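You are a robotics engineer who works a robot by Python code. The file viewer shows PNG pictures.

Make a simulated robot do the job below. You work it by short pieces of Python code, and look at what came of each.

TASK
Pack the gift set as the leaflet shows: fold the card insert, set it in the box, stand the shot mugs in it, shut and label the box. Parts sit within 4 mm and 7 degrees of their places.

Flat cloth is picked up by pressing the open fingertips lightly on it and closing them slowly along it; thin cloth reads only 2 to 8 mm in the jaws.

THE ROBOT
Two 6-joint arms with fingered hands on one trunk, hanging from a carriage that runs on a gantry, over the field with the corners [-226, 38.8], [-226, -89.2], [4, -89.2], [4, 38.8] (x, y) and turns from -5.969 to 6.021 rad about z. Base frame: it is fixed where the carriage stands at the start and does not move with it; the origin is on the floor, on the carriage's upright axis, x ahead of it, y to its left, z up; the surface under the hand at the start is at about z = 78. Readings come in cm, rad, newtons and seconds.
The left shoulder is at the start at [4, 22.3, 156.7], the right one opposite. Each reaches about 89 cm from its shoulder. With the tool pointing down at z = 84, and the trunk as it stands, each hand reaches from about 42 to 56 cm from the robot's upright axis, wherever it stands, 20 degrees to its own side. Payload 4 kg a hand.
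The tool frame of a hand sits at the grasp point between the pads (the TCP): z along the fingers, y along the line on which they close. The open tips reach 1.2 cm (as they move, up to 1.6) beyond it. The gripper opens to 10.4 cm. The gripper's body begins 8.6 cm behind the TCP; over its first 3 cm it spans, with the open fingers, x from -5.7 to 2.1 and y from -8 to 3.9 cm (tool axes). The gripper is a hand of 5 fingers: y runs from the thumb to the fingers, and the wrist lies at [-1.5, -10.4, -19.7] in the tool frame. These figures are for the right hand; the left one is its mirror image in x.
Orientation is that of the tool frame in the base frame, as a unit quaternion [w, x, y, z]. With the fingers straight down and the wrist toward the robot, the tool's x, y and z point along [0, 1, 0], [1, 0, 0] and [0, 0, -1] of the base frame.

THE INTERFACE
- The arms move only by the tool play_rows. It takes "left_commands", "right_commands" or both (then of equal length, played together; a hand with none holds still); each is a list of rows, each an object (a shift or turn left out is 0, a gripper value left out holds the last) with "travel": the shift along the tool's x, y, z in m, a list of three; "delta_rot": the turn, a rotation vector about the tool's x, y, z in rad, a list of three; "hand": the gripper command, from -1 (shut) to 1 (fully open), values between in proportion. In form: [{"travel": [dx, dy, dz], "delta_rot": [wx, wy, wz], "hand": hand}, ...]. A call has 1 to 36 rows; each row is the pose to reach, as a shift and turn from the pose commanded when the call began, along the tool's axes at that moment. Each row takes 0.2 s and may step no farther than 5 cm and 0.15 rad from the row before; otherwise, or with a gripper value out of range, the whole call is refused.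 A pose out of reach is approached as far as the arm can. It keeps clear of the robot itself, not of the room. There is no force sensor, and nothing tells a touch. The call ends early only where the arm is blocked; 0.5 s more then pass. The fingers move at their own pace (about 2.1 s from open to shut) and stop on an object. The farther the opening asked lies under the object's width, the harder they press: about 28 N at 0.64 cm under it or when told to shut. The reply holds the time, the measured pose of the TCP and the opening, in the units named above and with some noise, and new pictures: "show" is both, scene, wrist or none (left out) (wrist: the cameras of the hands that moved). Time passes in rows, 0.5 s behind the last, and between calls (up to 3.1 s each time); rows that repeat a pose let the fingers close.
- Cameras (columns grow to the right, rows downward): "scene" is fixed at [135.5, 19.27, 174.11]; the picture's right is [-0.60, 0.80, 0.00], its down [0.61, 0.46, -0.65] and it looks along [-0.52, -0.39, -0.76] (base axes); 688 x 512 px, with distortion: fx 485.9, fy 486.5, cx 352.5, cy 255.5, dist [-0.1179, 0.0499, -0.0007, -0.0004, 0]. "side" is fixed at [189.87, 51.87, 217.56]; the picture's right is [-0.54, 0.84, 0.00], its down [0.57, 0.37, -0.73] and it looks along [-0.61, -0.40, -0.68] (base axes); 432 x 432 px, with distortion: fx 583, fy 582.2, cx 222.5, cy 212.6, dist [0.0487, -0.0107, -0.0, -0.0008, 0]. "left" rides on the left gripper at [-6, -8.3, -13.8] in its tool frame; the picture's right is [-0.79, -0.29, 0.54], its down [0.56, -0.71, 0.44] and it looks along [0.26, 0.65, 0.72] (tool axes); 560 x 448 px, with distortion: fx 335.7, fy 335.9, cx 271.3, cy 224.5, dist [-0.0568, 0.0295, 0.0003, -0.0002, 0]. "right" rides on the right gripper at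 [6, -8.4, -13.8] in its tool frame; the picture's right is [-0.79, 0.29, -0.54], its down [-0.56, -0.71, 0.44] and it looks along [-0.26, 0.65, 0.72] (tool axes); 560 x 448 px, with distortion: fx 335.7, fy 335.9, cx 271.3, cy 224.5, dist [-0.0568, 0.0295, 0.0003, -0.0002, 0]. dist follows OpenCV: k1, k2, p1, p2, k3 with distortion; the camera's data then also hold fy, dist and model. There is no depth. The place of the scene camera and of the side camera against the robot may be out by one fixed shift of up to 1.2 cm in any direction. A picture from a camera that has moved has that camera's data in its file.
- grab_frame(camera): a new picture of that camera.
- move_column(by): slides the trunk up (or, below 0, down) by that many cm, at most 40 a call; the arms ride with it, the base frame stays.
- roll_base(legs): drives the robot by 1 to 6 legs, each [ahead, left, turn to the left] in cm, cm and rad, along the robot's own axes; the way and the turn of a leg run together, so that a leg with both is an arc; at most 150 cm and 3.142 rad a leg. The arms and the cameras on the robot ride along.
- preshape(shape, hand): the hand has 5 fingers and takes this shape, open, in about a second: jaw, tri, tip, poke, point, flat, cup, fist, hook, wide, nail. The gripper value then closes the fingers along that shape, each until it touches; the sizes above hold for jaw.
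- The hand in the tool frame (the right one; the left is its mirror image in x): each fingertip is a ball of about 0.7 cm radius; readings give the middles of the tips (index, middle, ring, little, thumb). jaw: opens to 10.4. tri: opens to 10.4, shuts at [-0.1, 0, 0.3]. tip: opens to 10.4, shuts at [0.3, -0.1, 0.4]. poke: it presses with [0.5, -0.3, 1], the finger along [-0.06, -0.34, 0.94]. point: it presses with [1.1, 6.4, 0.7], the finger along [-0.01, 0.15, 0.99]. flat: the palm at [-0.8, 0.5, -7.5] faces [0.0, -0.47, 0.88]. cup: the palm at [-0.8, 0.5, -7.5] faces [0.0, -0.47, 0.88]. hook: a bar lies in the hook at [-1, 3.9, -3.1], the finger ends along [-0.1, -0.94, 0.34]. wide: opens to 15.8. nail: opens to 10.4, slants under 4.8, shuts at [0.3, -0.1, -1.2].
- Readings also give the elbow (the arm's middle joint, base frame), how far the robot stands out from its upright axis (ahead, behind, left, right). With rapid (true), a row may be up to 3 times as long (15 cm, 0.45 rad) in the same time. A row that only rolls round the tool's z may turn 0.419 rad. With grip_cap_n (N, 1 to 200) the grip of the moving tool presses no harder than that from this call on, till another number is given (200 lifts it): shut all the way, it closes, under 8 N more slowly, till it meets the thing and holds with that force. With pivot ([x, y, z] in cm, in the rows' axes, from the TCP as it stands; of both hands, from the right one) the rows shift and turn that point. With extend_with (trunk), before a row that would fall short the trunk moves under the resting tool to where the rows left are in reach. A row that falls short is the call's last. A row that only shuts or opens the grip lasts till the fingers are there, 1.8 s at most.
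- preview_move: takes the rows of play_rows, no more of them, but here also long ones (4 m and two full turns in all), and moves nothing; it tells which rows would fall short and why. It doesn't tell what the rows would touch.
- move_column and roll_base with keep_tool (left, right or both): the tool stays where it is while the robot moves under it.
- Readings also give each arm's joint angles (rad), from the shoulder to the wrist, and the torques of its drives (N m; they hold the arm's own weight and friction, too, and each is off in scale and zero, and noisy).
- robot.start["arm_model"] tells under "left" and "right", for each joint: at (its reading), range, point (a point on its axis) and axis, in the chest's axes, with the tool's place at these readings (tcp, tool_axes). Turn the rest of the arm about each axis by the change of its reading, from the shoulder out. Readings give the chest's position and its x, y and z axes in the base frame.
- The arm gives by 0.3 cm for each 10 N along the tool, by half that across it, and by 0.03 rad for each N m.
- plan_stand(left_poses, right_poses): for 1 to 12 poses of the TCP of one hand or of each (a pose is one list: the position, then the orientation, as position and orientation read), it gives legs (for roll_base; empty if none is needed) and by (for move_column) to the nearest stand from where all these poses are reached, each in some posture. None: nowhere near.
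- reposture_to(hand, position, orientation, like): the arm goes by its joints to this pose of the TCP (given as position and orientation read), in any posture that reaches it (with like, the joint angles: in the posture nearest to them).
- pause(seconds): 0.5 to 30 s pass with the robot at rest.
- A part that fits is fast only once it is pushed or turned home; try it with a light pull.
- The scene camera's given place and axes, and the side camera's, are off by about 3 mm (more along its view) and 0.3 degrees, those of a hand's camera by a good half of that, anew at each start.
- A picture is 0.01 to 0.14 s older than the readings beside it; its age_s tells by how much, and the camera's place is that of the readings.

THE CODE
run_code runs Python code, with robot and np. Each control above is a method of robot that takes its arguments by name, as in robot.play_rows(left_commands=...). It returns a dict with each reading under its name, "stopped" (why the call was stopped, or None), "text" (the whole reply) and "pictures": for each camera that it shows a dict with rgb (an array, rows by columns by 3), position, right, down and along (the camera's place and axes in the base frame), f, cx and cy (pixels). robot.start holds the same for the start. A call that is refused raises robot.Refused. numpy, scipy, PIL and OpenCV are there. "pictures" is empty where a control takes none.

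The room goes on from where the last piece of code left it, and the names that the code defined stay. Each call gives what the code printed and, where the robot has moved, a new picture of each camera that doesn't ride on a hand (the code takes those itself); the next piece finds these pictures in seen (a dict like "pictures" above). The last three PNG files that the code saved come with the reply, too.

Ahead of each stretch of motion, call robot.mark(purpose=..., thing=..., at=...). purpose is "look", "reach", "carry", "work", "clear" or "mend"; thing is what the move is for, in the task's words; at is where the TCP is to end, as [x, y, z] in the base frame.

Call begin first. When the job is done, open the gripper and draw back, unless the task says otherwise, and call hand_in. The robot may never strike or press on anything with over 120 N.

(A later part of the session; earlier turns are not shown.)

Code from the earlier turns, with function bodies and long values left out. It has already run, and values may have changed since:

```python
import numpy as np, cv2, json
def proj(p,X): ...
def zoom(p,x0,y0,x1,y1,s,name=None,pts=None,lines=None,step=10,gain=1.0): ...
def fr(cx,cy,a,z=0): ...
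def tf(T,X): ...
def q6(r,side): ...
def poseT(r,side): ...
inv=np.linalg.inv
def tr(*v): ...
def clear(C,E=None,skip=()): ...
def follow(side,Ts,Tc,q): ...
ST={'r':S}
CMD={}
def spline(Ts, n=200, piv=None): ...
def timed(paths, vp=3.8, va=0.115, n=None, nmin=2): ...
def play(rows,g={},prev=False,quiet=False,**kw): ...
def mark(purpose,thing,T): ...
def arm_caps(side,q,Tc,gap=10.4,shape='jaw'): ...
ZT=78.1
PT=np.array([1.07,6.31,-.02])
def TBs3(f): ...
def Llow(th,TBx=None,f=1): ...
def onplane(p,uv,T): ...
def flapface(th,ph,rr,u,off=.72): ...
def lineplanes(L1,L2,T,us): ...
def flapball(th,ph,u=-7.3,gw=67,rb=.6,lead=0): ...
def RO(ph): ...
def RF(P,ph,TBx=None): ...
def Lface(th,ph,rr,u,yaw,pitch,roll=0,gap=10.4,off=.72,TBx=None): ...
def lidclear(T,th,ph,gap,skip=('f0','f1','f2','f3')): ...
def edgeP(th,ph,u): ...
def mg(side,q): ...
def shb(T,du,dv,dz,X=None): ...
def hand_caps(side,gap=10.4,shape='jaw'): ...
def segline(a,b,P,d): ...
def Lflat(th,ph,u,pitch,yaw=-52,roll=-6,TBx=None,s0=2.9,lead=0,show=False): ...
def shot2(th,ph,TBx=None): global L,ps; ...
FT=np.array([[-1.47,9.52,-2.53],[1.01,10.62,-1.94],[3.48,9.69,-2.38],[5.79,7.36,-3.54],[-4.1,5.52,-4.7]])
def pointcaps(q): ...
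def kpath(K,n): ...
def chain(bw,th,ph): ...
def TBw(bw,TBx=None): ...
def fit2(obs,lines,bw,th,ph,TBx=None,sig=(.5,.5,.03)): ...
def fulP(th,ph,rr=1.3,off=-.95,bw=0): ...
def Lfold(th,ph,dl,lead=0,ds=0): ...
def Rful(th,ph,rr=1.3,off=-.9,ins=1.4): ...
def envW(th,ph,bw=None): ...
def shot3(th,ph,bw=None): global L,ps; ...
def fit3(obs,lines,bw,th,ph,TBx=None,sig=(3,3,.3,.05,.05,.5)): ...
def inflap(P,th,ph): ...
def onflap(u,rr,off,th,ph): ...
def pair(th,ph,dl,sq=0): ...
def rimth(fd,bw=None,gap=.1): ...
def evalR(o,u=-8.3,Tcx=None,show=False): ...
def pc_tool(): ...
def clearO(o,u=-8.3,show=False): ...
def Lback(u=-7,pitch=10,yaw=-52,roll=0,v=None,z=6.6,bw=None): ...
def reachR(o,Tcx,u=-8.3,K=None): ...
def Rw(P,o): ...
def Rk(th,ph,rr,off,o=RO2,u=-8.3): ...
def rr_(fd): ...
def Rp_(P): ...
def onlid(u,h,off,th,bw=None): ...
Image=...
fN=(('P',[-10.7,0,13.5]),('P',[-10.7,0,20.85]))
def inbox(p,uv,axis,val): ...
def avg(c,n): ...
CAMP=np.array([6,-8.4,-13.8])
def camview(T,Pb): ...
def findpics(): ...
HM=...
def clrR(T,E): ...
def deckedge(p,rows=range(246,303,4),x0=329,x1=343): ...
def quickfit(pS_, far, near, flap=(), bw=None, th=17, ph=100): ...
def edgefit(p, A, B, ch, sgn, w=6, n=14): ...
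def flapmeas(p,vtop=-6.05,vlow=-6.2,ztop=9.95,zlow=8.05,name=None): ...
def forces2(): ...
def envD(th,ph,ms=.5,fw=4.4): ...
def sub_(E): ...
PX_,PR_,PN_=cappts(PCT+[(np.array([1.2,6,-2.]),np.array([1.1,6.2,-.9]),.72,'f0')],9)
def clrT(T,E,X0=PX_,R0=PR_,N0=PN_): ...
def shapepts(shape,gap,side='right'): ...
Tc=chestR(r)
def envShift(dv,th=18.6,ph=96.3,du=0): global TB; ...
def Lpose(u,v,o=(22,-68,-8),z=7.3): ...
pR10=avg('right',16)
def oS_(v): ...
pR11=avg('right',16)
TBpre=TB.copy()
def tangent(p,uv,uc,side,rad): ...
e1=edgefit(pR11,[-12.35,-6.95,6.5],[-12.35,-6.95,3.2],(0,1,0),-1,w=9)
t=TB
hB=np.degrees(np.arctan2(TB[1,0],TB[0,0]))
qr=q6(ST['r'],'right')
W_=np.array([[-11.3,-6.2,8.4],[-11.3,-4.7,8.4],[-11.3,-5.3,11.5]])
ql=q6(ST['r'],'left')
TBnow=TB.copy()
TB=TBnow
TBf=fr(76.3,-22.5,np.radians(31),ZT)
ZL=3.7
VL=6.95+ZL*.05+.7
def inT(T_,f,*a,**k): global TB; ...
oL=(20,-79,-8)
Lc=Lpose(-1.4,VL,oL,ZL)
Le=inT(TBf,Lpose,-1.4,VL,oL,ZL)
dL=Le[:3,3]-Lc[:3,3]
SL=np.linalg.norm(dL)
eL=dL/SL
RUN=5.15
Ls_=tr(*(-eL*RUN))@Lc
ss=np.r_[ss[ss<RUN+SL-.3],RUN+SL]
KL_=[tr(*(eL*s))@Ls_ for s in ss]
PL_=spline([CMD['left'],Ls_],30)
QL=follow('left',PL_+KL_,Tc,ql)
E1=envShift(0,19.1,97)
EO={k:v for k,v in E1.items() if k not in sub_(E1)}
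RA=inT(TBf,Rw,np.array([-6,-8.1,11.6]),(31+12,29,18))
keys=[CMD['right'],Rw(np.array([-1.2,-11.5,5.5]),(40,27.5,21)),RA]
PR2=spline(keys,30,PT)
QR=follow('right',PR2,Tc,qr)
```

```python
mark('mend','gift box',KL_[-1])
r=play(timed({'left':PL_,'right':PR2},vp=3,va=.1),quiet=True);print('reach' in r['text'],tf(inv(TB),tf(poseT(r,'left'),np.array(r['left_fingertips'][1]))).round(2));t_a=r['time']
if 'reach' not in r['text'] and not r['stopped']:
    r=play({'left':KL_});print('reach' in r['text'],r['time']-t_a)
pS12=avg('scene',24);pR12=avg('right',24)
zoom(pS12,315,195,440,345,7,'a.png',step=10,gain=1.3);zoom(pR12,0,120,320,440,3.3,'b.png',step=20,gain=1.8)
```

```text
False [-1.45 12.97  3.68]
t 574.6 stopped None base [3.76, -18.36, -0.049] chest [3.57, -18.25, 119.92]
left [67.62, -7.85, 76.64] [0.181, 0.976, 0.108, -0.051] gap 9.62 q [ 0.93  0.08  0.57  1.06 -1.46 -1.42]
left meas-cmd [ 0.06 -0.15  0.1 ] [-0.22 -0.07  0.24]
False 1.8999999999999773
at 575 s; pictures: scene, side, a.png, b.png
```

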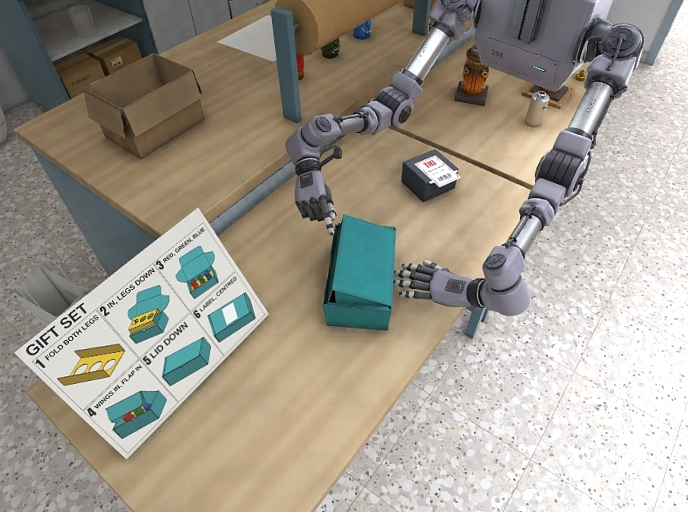

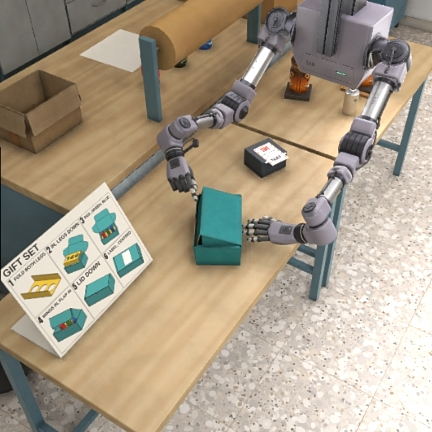

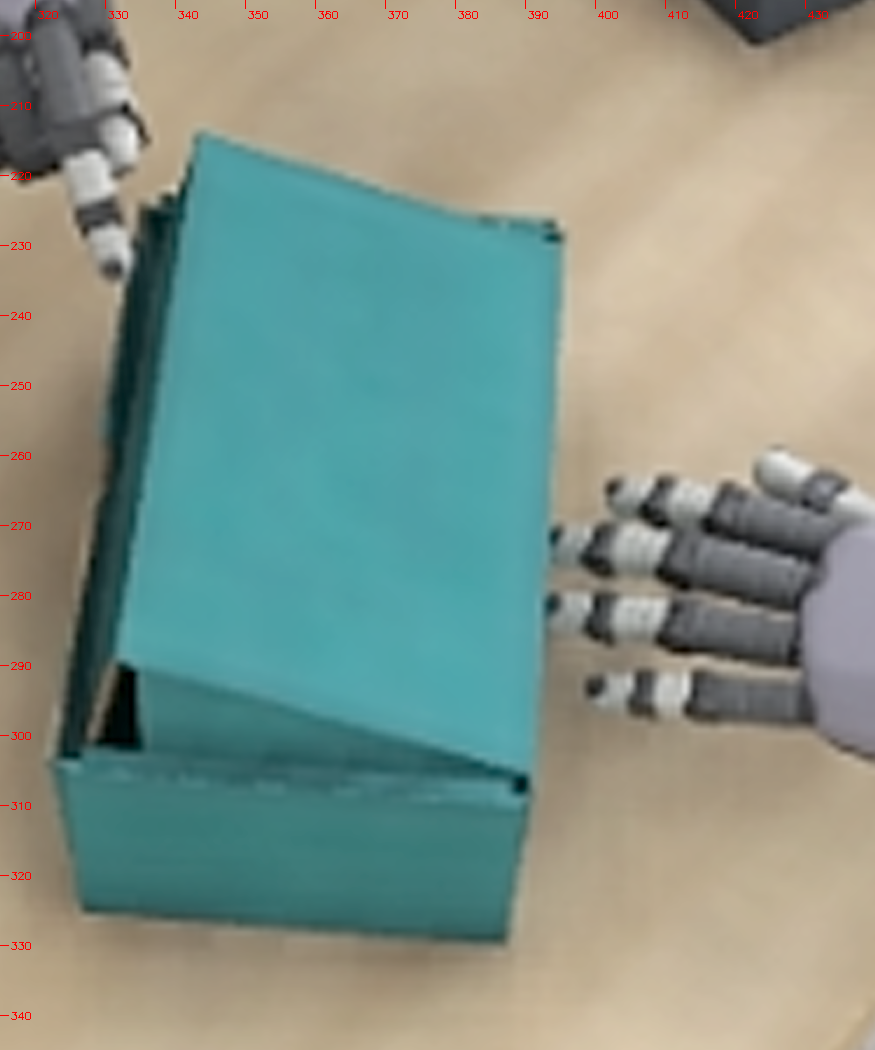

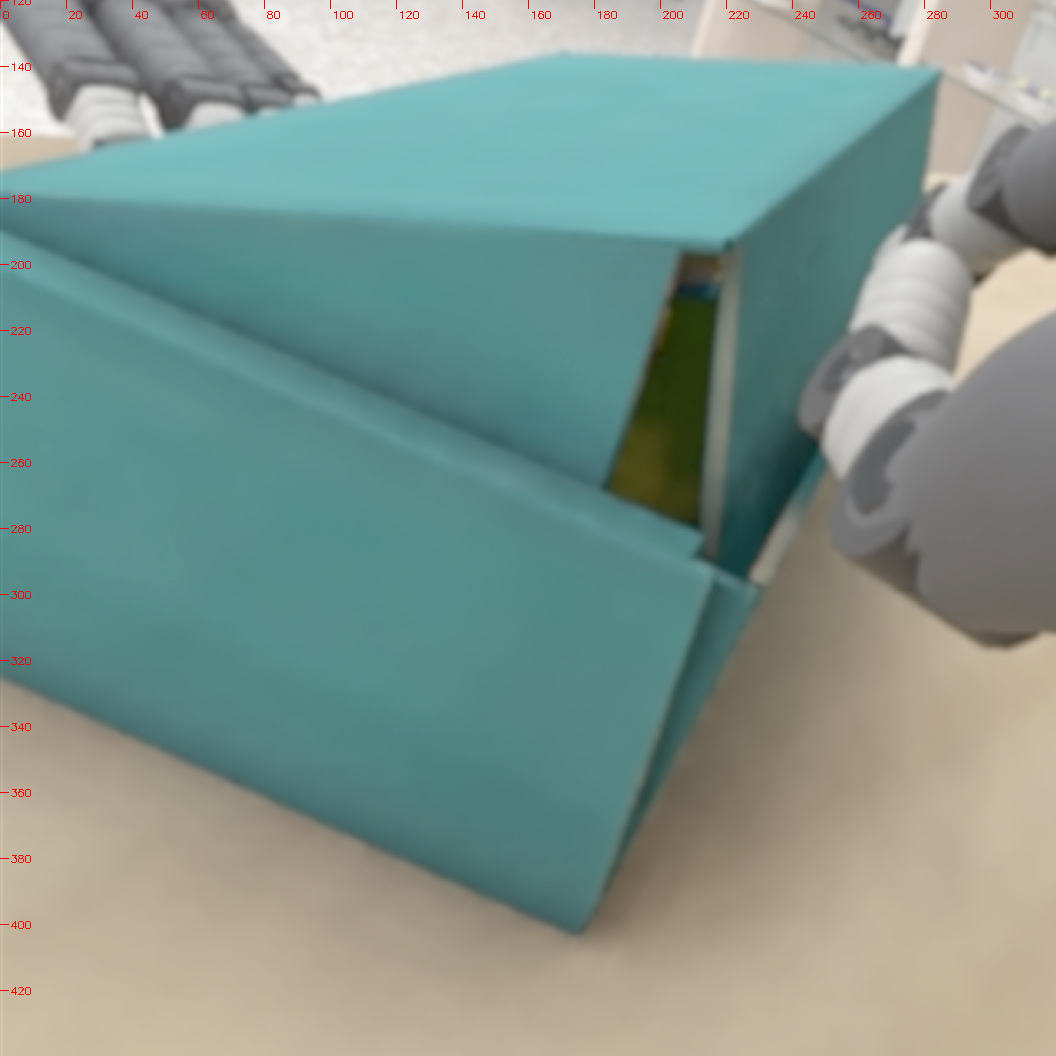

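```python
obs=[(pS12,('B',[12.35,-6.95,0]),(326.6,325.5)),(pS12,('B',[12.35,6.95,0]),(387.5,330)),(pS12,('L',[11.28,0,13.5]),(331.7,289.6)),(pS12,('L',[-11.28,0,13.5]),(343.3,213.6)),
(pS12,('B',[12.35,6.95,8.23]),(391,309.5)),(pS12,('B',[-12.35,6.95,8.23]),(394.6,226.4)),(pS12,('L',[11.28,0,0]),(391.2,305.5)),(pS12,('L',[-11.28,0,0]),(395.8,228.8)),(pS12,('B',[-12.35,-6.95,8.23]),(338,222.8)),
(pR12,('B',[-12.35,-6.95,0]),(176.5,404)),(pR12,('B',[-12.35,-6.95,8.23]),(216.5,294)),(pR12,('L',[11.28,0,0]),(170,135.5)),(pR12,('L',[11.28,0,13.5]),(285,141)),(pR12,('L',[-11.28,0,13.5]),(219.5,194))]
lines=[(pR12,*fN,(221.5,205)),(pR12,*fN,(215.3,280)),(pR12,('B',[-12.35,-6.95,0]),('B',[-12.35,6.95,0]),(0,325)),(pR12,('L',[-11.28,0,0]),('L',[-11.28,0,13.5]),(40,181))]
X,(bw,th,ph)=fit3(obs,lines,2.9,19,97,TBf,sig=(3,3,.3,.003,.003,.1))
TB=fr(X[0,3],X[1,3],np.arctan2(X[1,0],X[0,0]),ZT);print(TB[:2,3],tf(inv(TB),tf(poseT(ST['r'],'left'),np.array(ST['r']['left_fingertips']))).round(2),tf(inv(TB),np.array(pR12['position'],float)))
flapmeas(pR12,-5.7,-6.3,ztop=11.5,zlow=8.5)
p2=dict(pR12);p2['rgb']=np.clip(pR12['f32']*4,0,255).astype(np.uint8)
pS12=avg('scene',40)
Ld=[tf(TB,[[-10.9,-5.98+s,4.35],[10.9,-5.98+s,4.35]]) for s in (0,.5,-.5)]
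Image.fromarray(np.hstack([zoom(p2,178,188,228,288,10,None,step=5),zoom(pS12,320,284,342,310,38.5,None,lines=Ld,step=5,gain=3)[:1000]])).save('a.png')
for y in(296,298,300):
    print([(float(round(inbox(pS12,(x,y),2,4.35)[1],2)),pS12['f32'][y,x].round().astype(int).tolist()) for x in range(328,336)])
```

```text
res [ 0.4 -0.9 -0.3 -0.1  0.5 -1.   0.2  0.2 -3.   0.2 -1.   0.5  0.5  0.1 -0.7  2.   0.4  0.  -0.3 -0.1 -0.5 -0.5 -2.1  0.5  0.1  0.4  0.5 -0.1  0.8
 -0.1 -0.1  0.2] 
d [ 0.01 -0.17] [ 0.5  0.  -0.1] bw,th,ph [ 2.9 18.7 96.9] chain [[7.32, 8.26], [-5.47, 12.59], [-6.97, 5.4]] 
corner z NF NB FF FB [0.05 0.06 0.08 0.09] from start [-3.4  0.6] 31.5
[ 76.4  -22.65] [[-3.19  9.78  4.36]
 [-1.35  7.97  3.87]
 [ 1.31  7.84  3.61]
 [ 4.48  9.48  3.66]
 [-4.04 14.78  5.46]] [-25.63  -8.72  18.05]
wall edge dv -0.15 slope 0.5 | flap inner: v(10.5) -5.81 v(8.3) -6.28 lean 12.5 deg (mad 0.003) -> v(4.35) -7.14, corrected -6.99
[(-7.06, [32, 38, 32]), (-6.83, [91, 90, 80]), (-6.6, [56, 54, 44]), (-6.37, [6, 7, 2]), (-6.15, [1, 5, 4]), (-5.92, [0, 5, 4]), (-5.69, [0, 8, 8]), (-5.46, [43, 80, 80])]
[(-6.99, [56, 58, 50]), (-6.76, [77, 74, 65]), (-6.53, [21, 20, 14]), (-6.31, [2, 5, 3]), (-6.08, [0, 4, 4]), (-5.85, [0, 5, 5]), (-5.62, [0, 7, 7]), (-5.4, [38, 72, 72])]
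[(-6.92, [78, 79, 72]), (-6.69, [44, 45, 39]), (-6.46, [3, 8, 5]), (-6.24, [0, 5, 4]), (-6.01, [0, 4, 3]), (-5.78, [0, 6, 6]), (-5.56, [0, 6, 6]), (-5.33, [14, 42, 41])]
at 575 s; pictures: a.png
```

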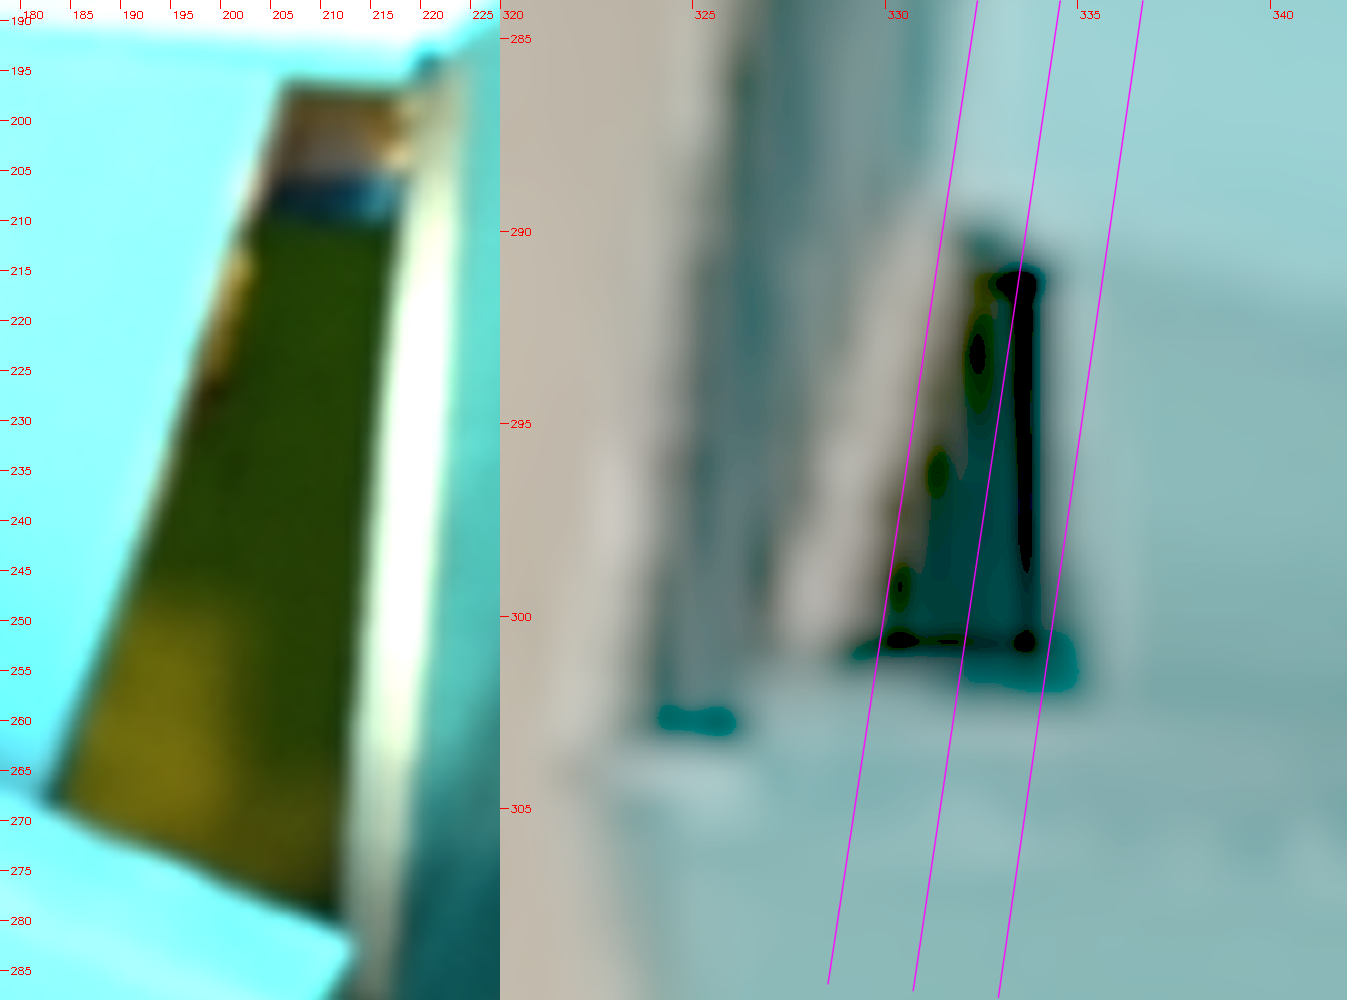

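```python
for uv in[(203.3,214.5),(201.2,224)]:print('green',inbox(pR12,uv,0,0).round(2))
for uv in[(219,200),(218,209)]:print('blue>',inbox(pR12,uv,0,7.2).round(2))
for uv in[(211.5,279),(208,277),(212,265),(205,210),(212,211)]:print('deck',inbox(pR12,uv,2,4.35).round(2),pR12['f32'][int(uv[1]),int(uv[0])].round(0))
print(pR12['f32'][270:281,203:214,0].round().astype(int))
pD12=avg('side',40);print(tf(inv(TB),np.array(pD12['position'],float)))
uv=proj(pD12,tf(TB,[11,-5.5,10.5]));x0,y0=int(uv[0])-10,int(uv[1])-13
Image.fromarray(np.hstack([zoom(pD12,x0,y0,x0+20,y0+26,34,None,step=5,gain=3),zoom(pD12,x0,y0,x0+20,y0+26,34,None,lines=Ld,step=5,gain=3)])).save('a.png')
qr=q6(ST['r'],'right');hB=31.5;BW=2.9
for P,o in[([-5.4,-4.8,13.9],(11,26,14)),([-4,-4.8,13.9],(12,30,12)),([-2,-4.8,13.9],(12,30,12)),([-2,-4.8,13.9],(14,32,14)),([-3,-6,14],(12,29,16))]:
    T=Rw(np.array(P,float),(hB+o[0],o[1],o[2]));c,uv=camview(T,W_);Q=follow('right',[T],Tc,qr)
    k=(c[2]-4.35)/(c[2]-8.4);print(P,o,c,uv,[round(-cv2.pointPolygonTest(HM,tuple(map(float,x)),True)) for x in uv],'deck v',(c[1]+(W_[:2,1]-c[1])*k).round(1),None if Q is None else Q[0].round(2))
```

```text
green [ 0.   -2.23  6.12]
green [ 0.   -2.3   5.22]
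blue> [ 7.2  -1.56  5.04]
blue> [ 7.2  -1.75  4.04]
deck [-5.66 -5.58  4.35] [ 4. 14. 10.]
deck [-5.6  -5.29  4.35] [11. 14.  4.]
deck [-3.94 -5.    4.35] [14. 19.  8.]
deck [ 4.95 -1.    4.35] [ 7. 12.  5.]
deck [ 5.39 -1.61  4.35] [ 6. 14.  6.]
[[18 18 18 18 18 18 17 16 16 20 29]
 [18 18 18 18 18 17 17 16 16 20 29]
 [18 18 18 18 18 17 17 16 15 20 29]
 [18 18 18 17 17 16 15 15 14 19 27]
 [18 18 18 17 16 16 15 14 13 18 27]
 [16 17 17 16 15 15 14 12 12 17 26]
 [14 14 14 14 14 13 12 11 10 16 25]
 [17 14 12 11 11 11 10  9  9 15 24]
 [24 19 15 11  9  8  6  5  6 14 23]
 [31 28 24 20 17 12  8  4  4 12 22]
 [33 32 32 30 28 23 18 12  9 13 21]]
[135.02   4.28 138.62]
[-5.4, -4.8, 13.9] (11, 26, 14) [-24.9  -5.2  20.9] [[244.0, 333.0], [219.0, 320.0], [251.0, 281.0]] [42, 51, 1] deck v [-6.5 -4.5] [ 0.64  0.04  1.4   0.88 -1.28 -0.56]
[-4, -4.8, 13.9] (12, 30, 12) [-24.   -5.1  19.4] [[236.0, 349.0], [208.0, 334.0], [246.0, 289.0]] [59, 69, 11] deck v [-6.6 -4.6] [ 0.65  0.03  1.35  0.92 -1.2  -0.65]
[-2, -4.8, 13.9] (12, 30, 12) [-22.   -5.1  19.4] [[223.0, 381.0], [191.0, 364.0], [233.0, 315.0]] [92, 102, 38] deck v [-6.6 -4.6] [ 0.71  0.01  1.25  0.91 -1.17 -0.68]
[-2, -4.8, 13.9] (14, 32, 14) [-22.1  -5.9  18.9] [[224.0, 379.0], [191.0, 362.0], [232.0, 309.0]] [90, 100, 34] deck v [-6.3 -4.2] [ 0.72  0.03  1.2   1.   -1.16 -0.72]
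[-3, -6, 14] (12, 29, 16) [-22.8  -6.8  20.1] [[211.0, 357.0], [181.0, 343.0], [214.0, 295.0]] [82, 95, 41] deck v [-6. -4.] [ 0.73  0.05  1.22  0.97 -1.21 -0.64]
at 575 s; pictures: a.png
```

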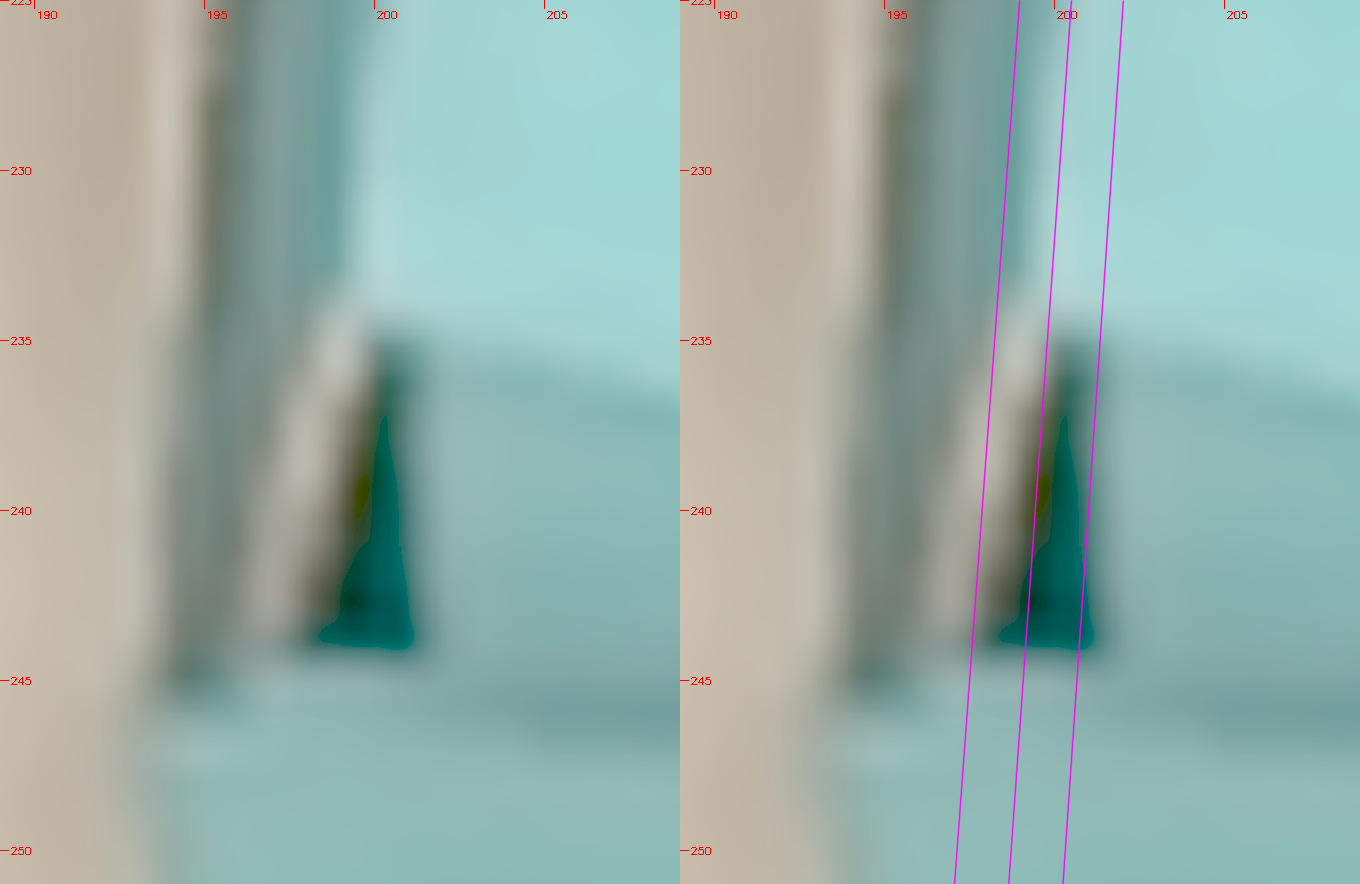

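```python
RB_=Rw(np.array([-4,-5.6,14.1]),(hB+12,30,13))
PA=spline([CMD['right'],Rw(np.array([-5.2,-7.4,13.4]),(hB+12,29.5,16)),RB_],20,PT);E1=envShift(0,18.7,97);print(min(clrT(T,sub_(E1)) for T in PA),camview(RB_,W_))
mark('reach','box lid',RB_)
r=play(timed({'right':PA},vp=2,va=.1),quiet=True);print('reach' in r['text'])
pR13=avg('right',30);p2=dict(pR13);p2['rgb']=np.clip(pR13['f32']*4,0,255).astype(np.uint8)
Ld=[tf(TB,[[-10.9,-5.98+s,4.35],[10.9,-5.98+s,4.35]]) for s in (0,.5,1)]
Image.fromarray(np.hstack([zoom(p2,185,265,255,365,10,None,step=5),zoom(p2,185,265,255,365,10,None,lines=Ld,step=5)])).save('a.png')
zoom(pR13,0,120,320,448,3.2,'b.png',step=20,gain=1.8)
```

```text
(1.43, 'f0', 'lid') (array([-24. ,  -6. ,  19.7]), [[221.0, 345.0], [193.0, 331.0], [229.0, 285.0]])
False
at 576 s; pictures: scene, side, a.png, b.png
```

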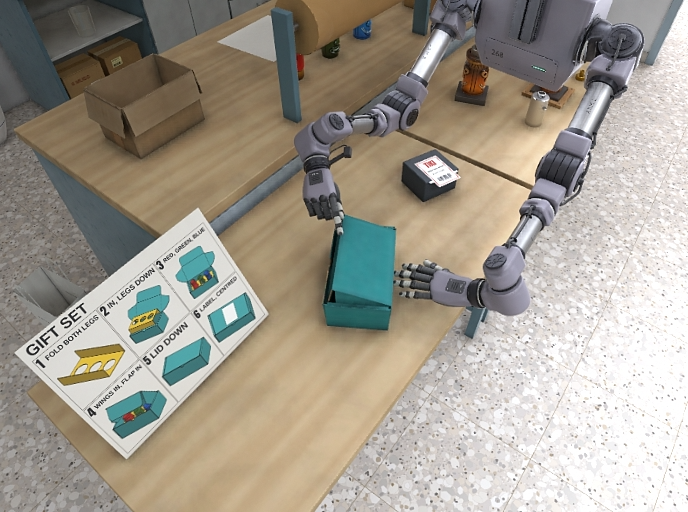

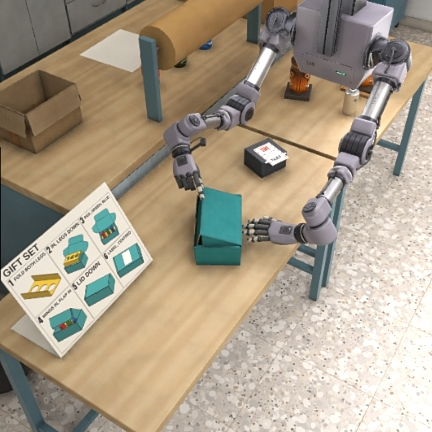

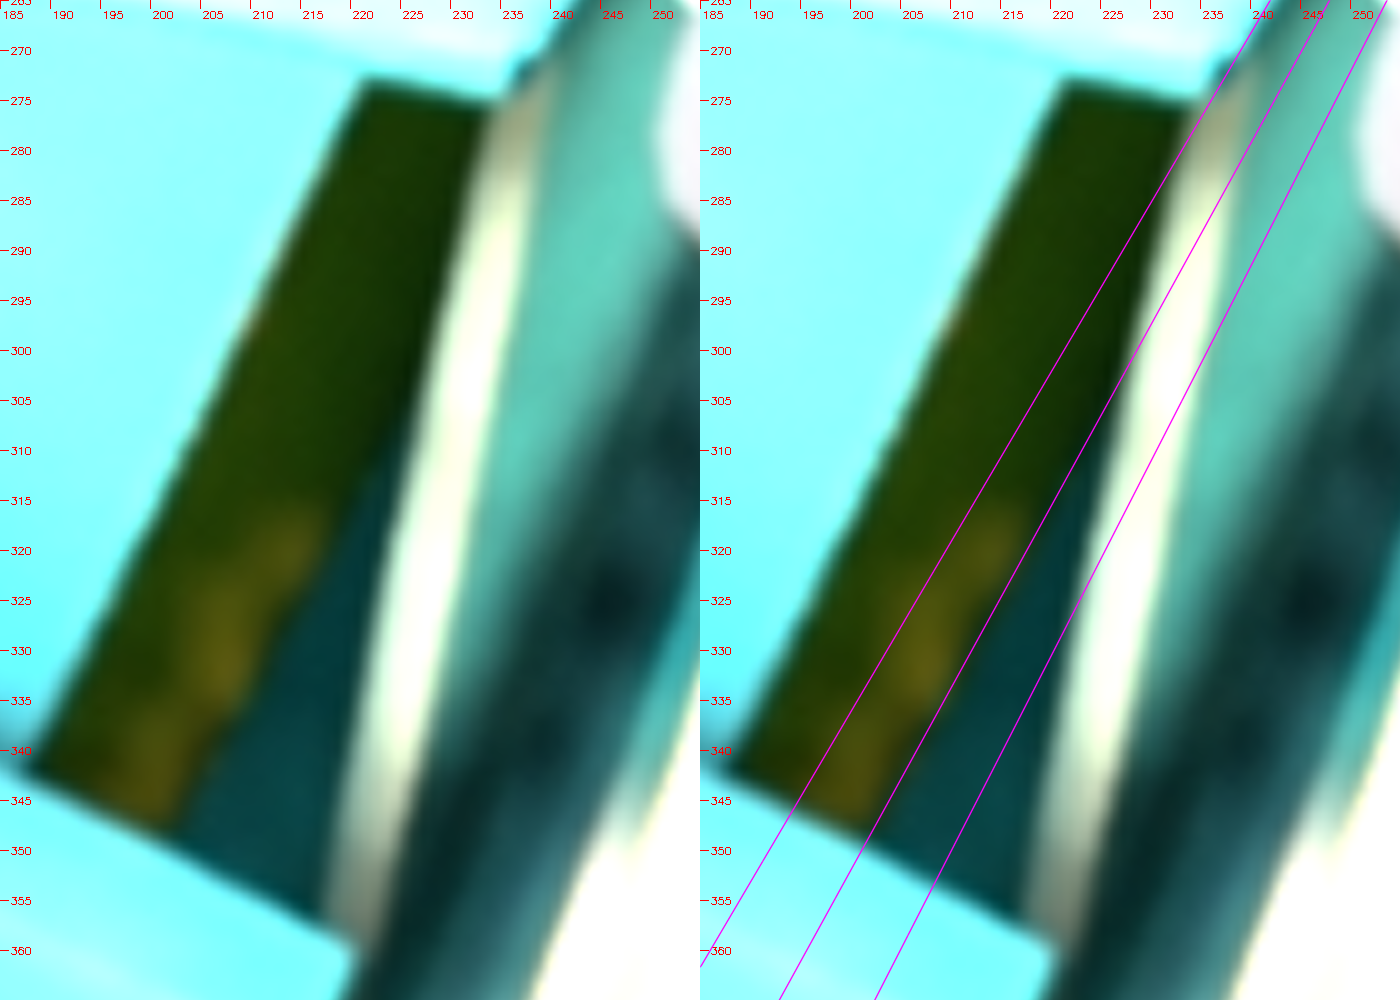

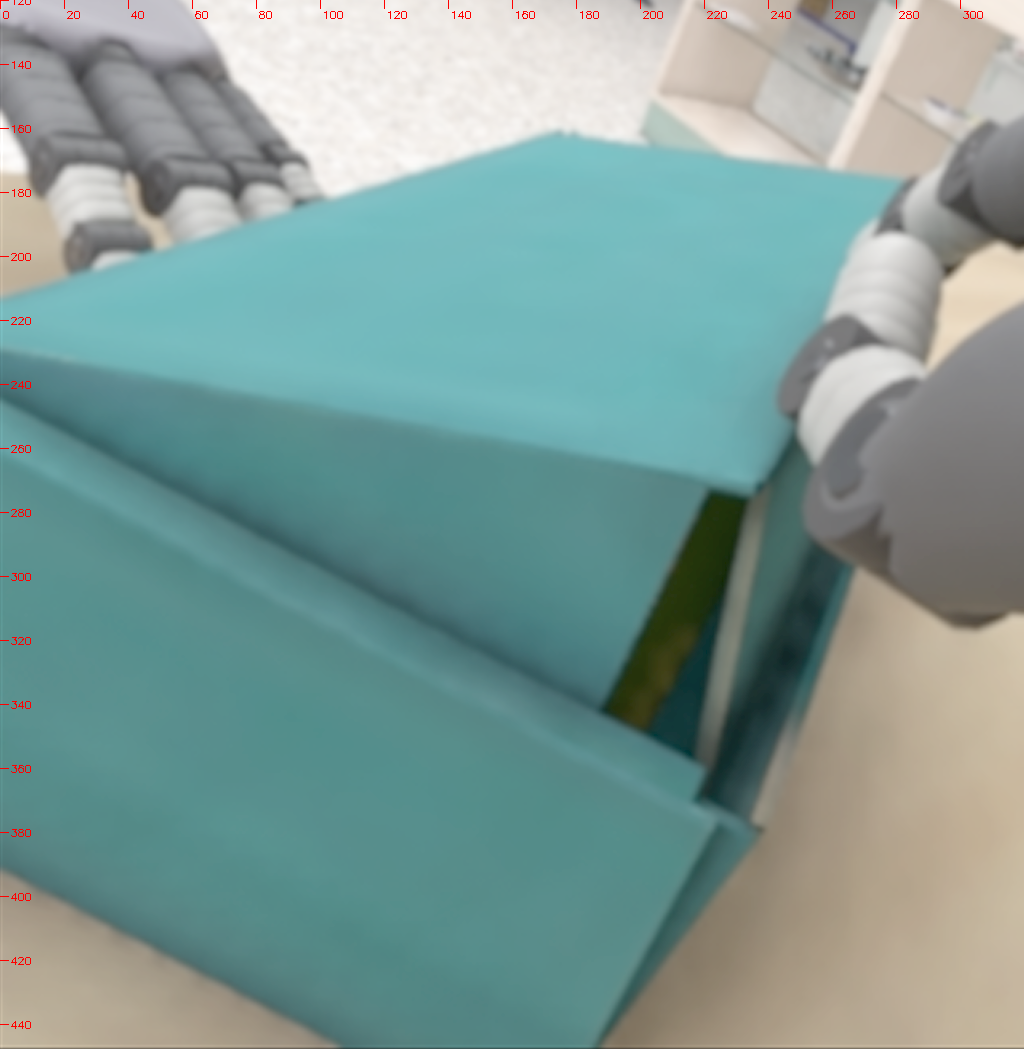

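```python
def deckR(p,s0=.45,u0=-6.0,u1=-2.8):
    e=edgefit(p,[u0,-5.98+s0,4.35],[u1,-5.98+s0,4.35],(1,0,-1),-1,w=5,n=12);P=np.array([inbox(p,x,2,4.35) for x in e])
    if False:print(P.round(2))
    e1=edgefit(p,[-12.35,-6.95,7.6],[-12.35,-6.95,5.2],(0,1,0),-1,w=7);P1=np.array([inbox(p,x,0,-12.35) for x in e1])
    print('deck edge v',P[:,1].round(2),'median shift %.2f'%(np.median(P[:,1])+5.98),'end wall edge',np.median(P1[:,1]).round(2));return e
U=proj(pR13,tf(TB,np.array([[-6,-5.53,4.35],[-2.8,-5.53,4.35]])));t=U[1]-U[0];print(U,t)
def deckR(p,s0=.45,u0=-6.0,u1=-2.8):
    e=edgefit(p,[u1,-5.98+s0,4.35],[u0,-5.98+s0,4.35],(1,0,-1),-1,w=5,n=12);P=np.array([inbox(p,x,2,4.35) for x in e])
    e1=edgefit(p,[-12.35,-6.95,7.6],[-12.35,-6.95,5.2],(0,1,0),-1,w=7);P1=np.array([inbox(p,x,0,-12.35) for x in e1])
    print('deck edge v',P[:,1].round(2),'median shift %.2f'%(np.median(P[:,1])+5.98),'end wall edge',np.median(P1[:,1]).round(2));return e
deckR(pR13)
qr=q6(ST['r'],'right');ql=q6(ST['r'],'left');m=PN_!='f0'
for u,z in[(0,4),(-.7,4),(-1,4.5),(-1.5,4)]:
  for o0,o1 in[((8,25,10),(11.5,25,13)),((6,28,10),(11,28,15)),((10,28,5),(13,28,8))]:
    Ts=[Rw(np.array([u,v,z]),(hB+o[0],o[1],o[2])) for v,o in((-5.3,o1),(-8.3,o1),(-11.3,o0))];Q=follow('right',Ts,Tc,qr)
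    print(u,z,o0,o1,clrT(Rw(np.array([u,-8.05,z]),(hB+o1[0],o1[1],o1[2])),sub_(E1),PX_[m],PR_[m],PN_[m]),None if Q is None else Q[:,2].round(2))
```

```text
[[208.97 337.29]
 [223.3  311.07]] [ 14.33 -26.22]
deck edge v [-5.47 -5.47 -5.48 -5.48 -5.48 -5.49 -5.49 -5.48 -5.46 -5.48 -5.48 -5.48] median shift 0.50 end wall edge -7.09
0 4 (8, 25, 10) (11.5, 25, 13) (0.23, 'th', 'front') None
0 4 (6, 28, 10) (11, 28, 15) (0.2, 'th', 'front') None
0 4 (10, 28, 5) (13, 28, 8) (0.24, 'th', 'front') None
-0.7 4 (8, 25, 10) (11.5, 25, 13) (0.23, 'th', 'front') [0.8  0.46 0.32]
-0.7 4 (6, 28, 10) (11, 28, 15) (0.2, 'th', 'front') [0.8  0.39 0.61]
-0.7 4 (10, 28, 5) (13, 28, 8) (0.24, 'th', 'front') [0.83 0.55 0.33]
-1 4.5 (8, 25, 10) (11.5, 25, 13) (0.19, 'th', 'front') [0.85 0.6  0.56]
-1 4.5 (6, 28, 10) (11, 28, 15) (0.16, 'th', 'front') [0.85 0.58 0.7 ]
-1 4.5 (10, 28, 5) (13, 28, 8) (0.2, 'th', 'front') [0.88 0.65 0.57]
-1.5 4 (8, 25, 10) (11.5, 25, 13) (0.23, 'th', 'front') [0.87 0.63 0.59]
-1.5 4 (6, 28, 10) (11, 28, 15) (0.2, 'th', 'front') [0.87 0.61 0.72]
-1.5 4 (10, 28, 5) (13, 28, 8) (0.24, 'th', 'front') [0.9  0.67 0.6 ]
at 576 s; pictures: none, as the robot has not moved
```

```python
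UH=-1.2;ZH=4.4;V0=-8.3-3.6;vs=V0+np.cumsum([0,1.4,2.4,2.4,1.8])
def oS_(v):
    t=min(1,(v-V0)/3.6);return (hB+4.5+6.5*t,28,10+4*t)
KS_=[Rw(np.array([UH,v,ZH]),oS_(v)) for v in vs]
keys=[CMD['right'],Rw(np.array([-3.2,-8.6,13]),(hB+9,29.5,12)),Rw(np.array([-2,-11,8.5]),(hB+6,28.5,11)),KS_[0]]
PA=spline(keys,40,PT);Q=follow('right',PA+KS_,Tc,qr);print(Q[-5:].round(2),min(mg('right',q) for q in Q),min(clrT(T,sub_(E1)) for T in PA),min(clear(pointcaps(q),EO)[0] for q in Q))
Lw_=Lpose(-1.6,14.2,(20,-77,-8),6.6);PL_=spline([CMD['left'],Lw_],40);QL=follow('left',PL_,Tc,ql);print(min(mg('left',q) for q in QL))
if min(mg('right',q) for q in Q)>.3:
    mark('mend','card insert',KS_[-1])
    r=play(timed({'left':PL_,'right':PA},vp=3,va=.1),quiet=True);print('reach' in r['text'],tf(inv(TB),tf(poseT(r,'right'),PT)).round(2));t_a=r['time']
    if 'reach' not in r['text'] and not r['stopped']:
        r=play({'right':KS_[1:]});print('reach' in r['text'],r['time']-t_a)
    pS14=avg('scene',40);pR14=avg('right',24)
    zoom(pS14,330,195,455,345,7,'a.png',step=10,gain=1.3);zoom(pR14,0,0,400,448,2.4,'b.png',step=20,gain=1.8)
```

```text
[[ 0.85  0.07  0.73  1.05 -0.9  -0.99]
 [ 0.86  0.07  0.7   1.08 -0.94 -1.01]
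 [ 0.89  0.06  0.66  1.12 -1.   -1.04]
 [ 0.78  0.02  0.85  1.04 -1.01 -0.93]
 [ 0.72 -0.01  0.95  0.98 -1.02 -0.88]] 0.3938552376701898 (1.43, 'f0', 'lid') (2.6, 'fc', 'table')
0.3644647190402235
False [ -1.18 -12.21   4.4 ]
t 578.9 stopped None base [3.76, -18.36, -0.049] chest [3.58, -18.28, 119.92]
right [73.57, -30.8, 79.29] [-0.007, 0.417, 0.868, 0.268] gap 0.0 q [ 0.72 -0.01  0.96  0.98 -1.01 -0.88]
right meas-cmd [ 0.05 -0.21 -0.06] [-0.11 -0.41 -0.43]
False 1.1999999999999318
at 579 s; pictures: scene, side, a.png, b.png
```

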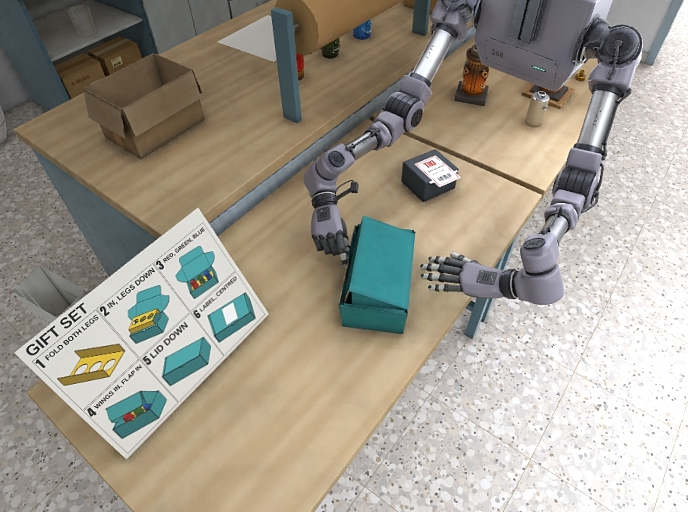

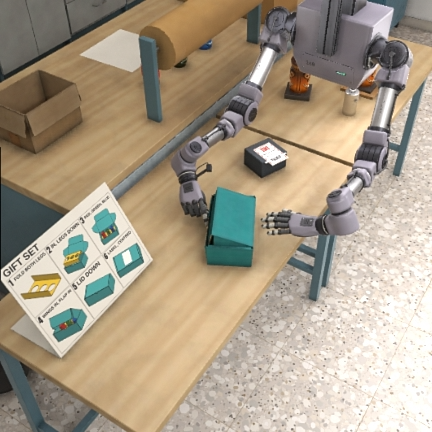

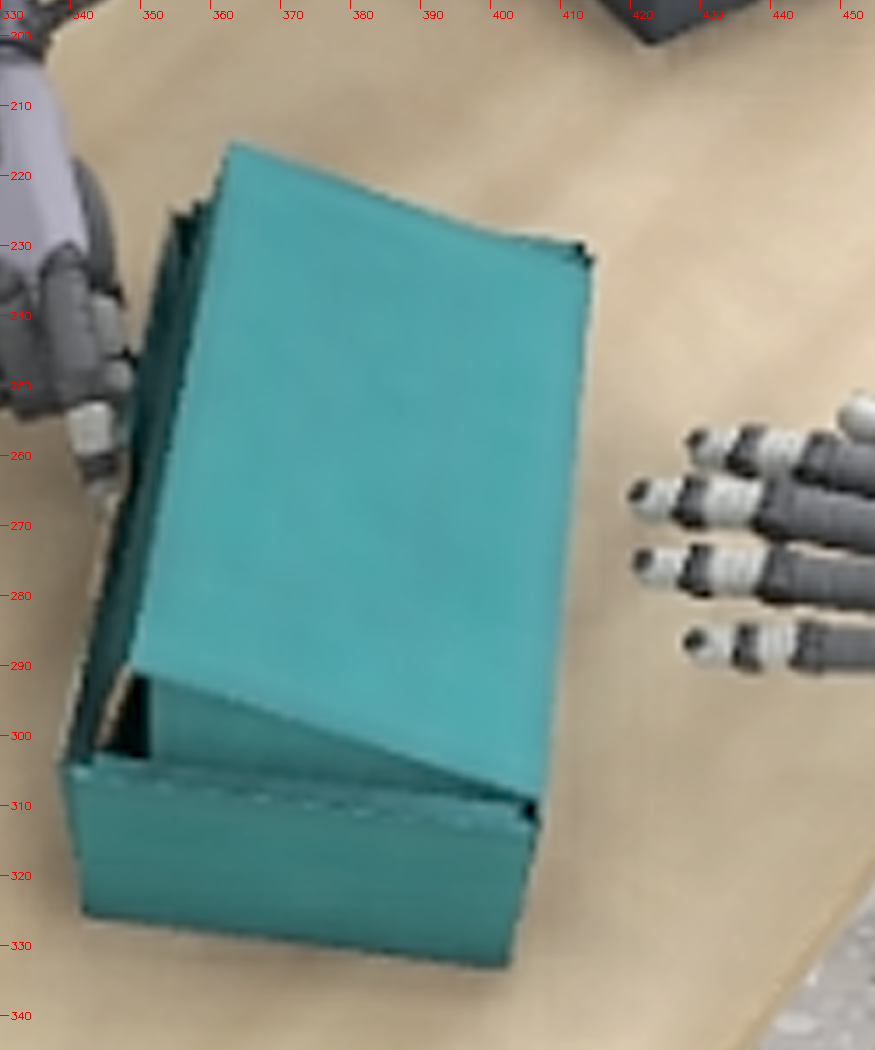

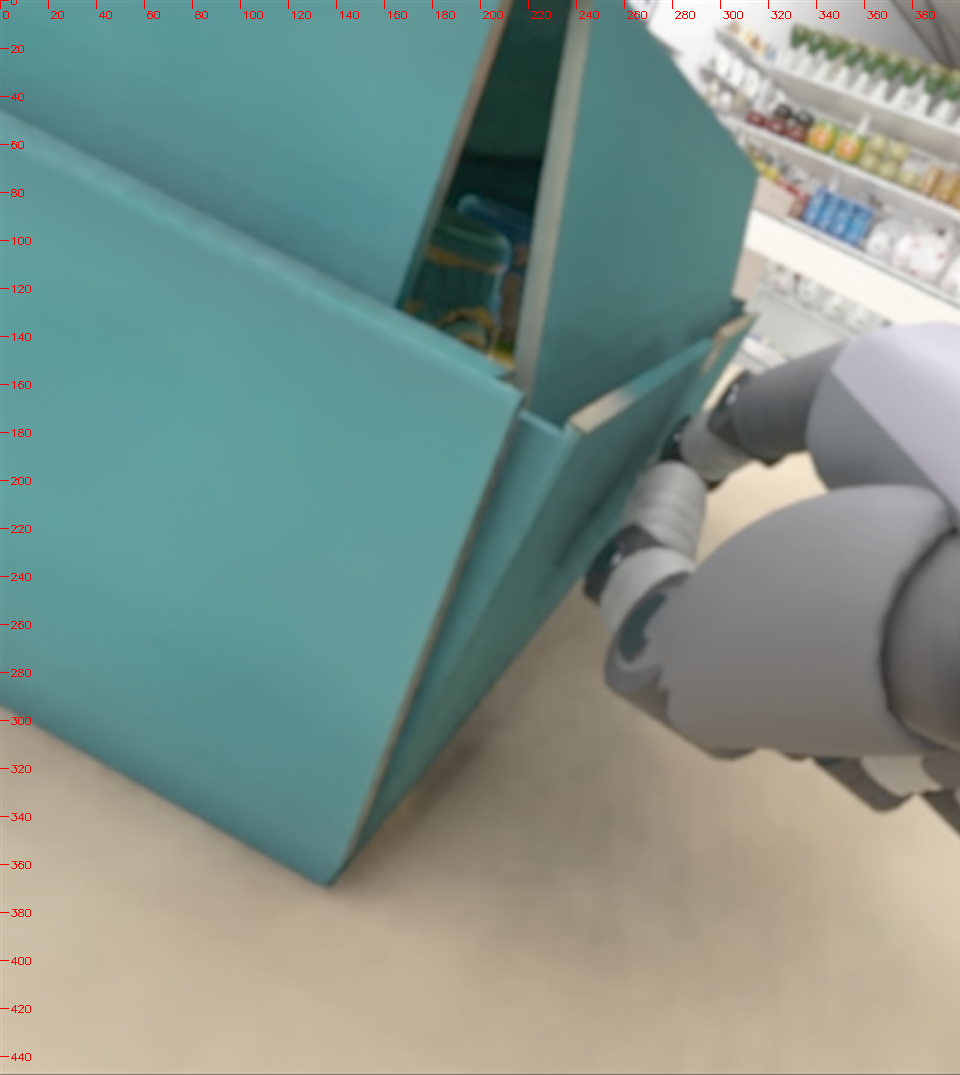

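```python
obs=[(pS14,('B',[12.35,-6.95,0]),(341.7,325.8)),(pS14,('B',[12.35,6.95,0]),(402.8,333.5)),(pS14,('L',[11.28,0,13.5]),(348.8,290.8)),(pS14,('L',[-11.28,0,13.5]),(363,215.2)),
(pS14,('B',[12.35,6.95,8.23]),(407.3,313.2)),(pS14,('B',[-12.35,6.95,8.23]),(413.8,229.6)),(pS14,('L',[11.28,0,0]),(407.7,309.2)),(pS14,('L',[-11.28,0,0]),(415,232.2)),(pS14,('B',[-12.35,-6.95,8.23]),(357.7,223.6)),
(pR14,('B',[-12.35,-6.95,0]),(137.5,370)),(pR14,('B',[-12.35,-6.95,8.23]),(218,166)),(pR14,('L',[11.28,0,13.5]),(316,73))]
lines=[(pR14,*fN,(239,15)),(pR14,*fN,(219,150)),(pR14,('B',[-12.35,-6.95,0]),('B',[-12.35,6.95,0]),(0,294.5)),(pR14,('B',[-12.35,-6.95,0]),('B',[12.35,-6.95,0]),(222,269))]
X,(bw,th,ph)=fit3(obs,lines,2.9,18.7,97,TB@tr(0,4.4,0),sig=(3,3,.3,.003,.003,.1))
TB=fr(X[0,3],X[1,3],np.arctan2(X[1,0],X[0,0]),ZT);print(TB[:2,3],tf(inv(TB),tf(poseT(ST['r'],'right'),PT)).round(2),tf(inv(TB),np.array(pR14['position'],float)))
e1=edgefit(pR14,[-12.35,-6.95,6.5],[-12.35,-6.95,3.2],(0,1,0),-1,w=9);print(np.array([inbox(pR14,e,0,-12.35) for e in e1]).mean(0),inbox(pR14,(137.5,370),2,0))
Ld=[tf(TB,[[-10.9,-5.98+s,4.35],[10.9,-5.98+s,4.35]]) for s in (0,.5,-.5)]
Image.fromarray(np.hstack([zoom(pR14,160,65,235,165,10,None,step=5,gain=2.6),zoom(pS14,337,285,359,311,38.5,None,lines=Ld,step=5,gain=3)[:1000]])).save('a.png')
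for y in(297,299,301):
    print([(float(round(inbox(pS14,(x,y),2,4.35)[1],2)),pS14['f32'][y,x].round().astype(int).tolist()) for x in range(345,353)])
```

```text
res [ 0.8  0.  -0.3 -0.3  0.4 -0.8  0.4 -0.3 -3.1 -0.  -0.8  0.3  0.7  0.  -0.4  1.7 -0.5  0.3  0.   0.7 -0.6 -0.2 -0.1  0.4  0.9 -0.1 -0.3  1.6] 
d [ 0.26 -0.28] [-2.9 -0.   0. ] bw,th,ph [ 3.2 18.5 96.5] chain [[7.36, 8.26], [-5.45, 12.55], [-6.98, 5.36]] 
corner z NF NB FF FB [0.12 0.11 0.11 0.1 ] from start [-5.33  4.26] 28.5
[ 74.47 -18.99] [-1.12 -8.32  4.36] [-20.69  -9.45  11.02]
[-12.35  -7.06   4.87] [-12.16  -6.99   0.  ]
[(-6.91, [57, 57, 47]), (-6.69, [103, 99, 87]), (-6.46, [33, 31, 23]), (-6.24, [3, 5, 2]), (-6.01, [0, 4, 4]), (-5.78, [0, 4, 4]), (-5.56, [6, 30, 30]), (-5.33, [50, 90, 90])]
[(-6.83, [83, 81, 72]), (-6.6, [42, 40, 33]), (-6.38, [6, 8, 4]), (-6.15, [0, 5, 4]), (-5.93, [0, 4, 4]), (-5.7, [0, 6, 5]), (-5.47, [5, 29, 29]), (-5.25, [47, 85, 85])]
[(-6.74, [38, 42, 36]), (-6.52, [8, 14, 11]), (-6.29, [0, 7, 6]), (-6.07, [0, 2, 2]), (-5.84, [0, 5, 5]), (-5.62, [0, 7, 7]), (-5.39, [3, 25, 25]), (-5.17, [42, 77, 77])]
at 579 s; pictures: a.png
```

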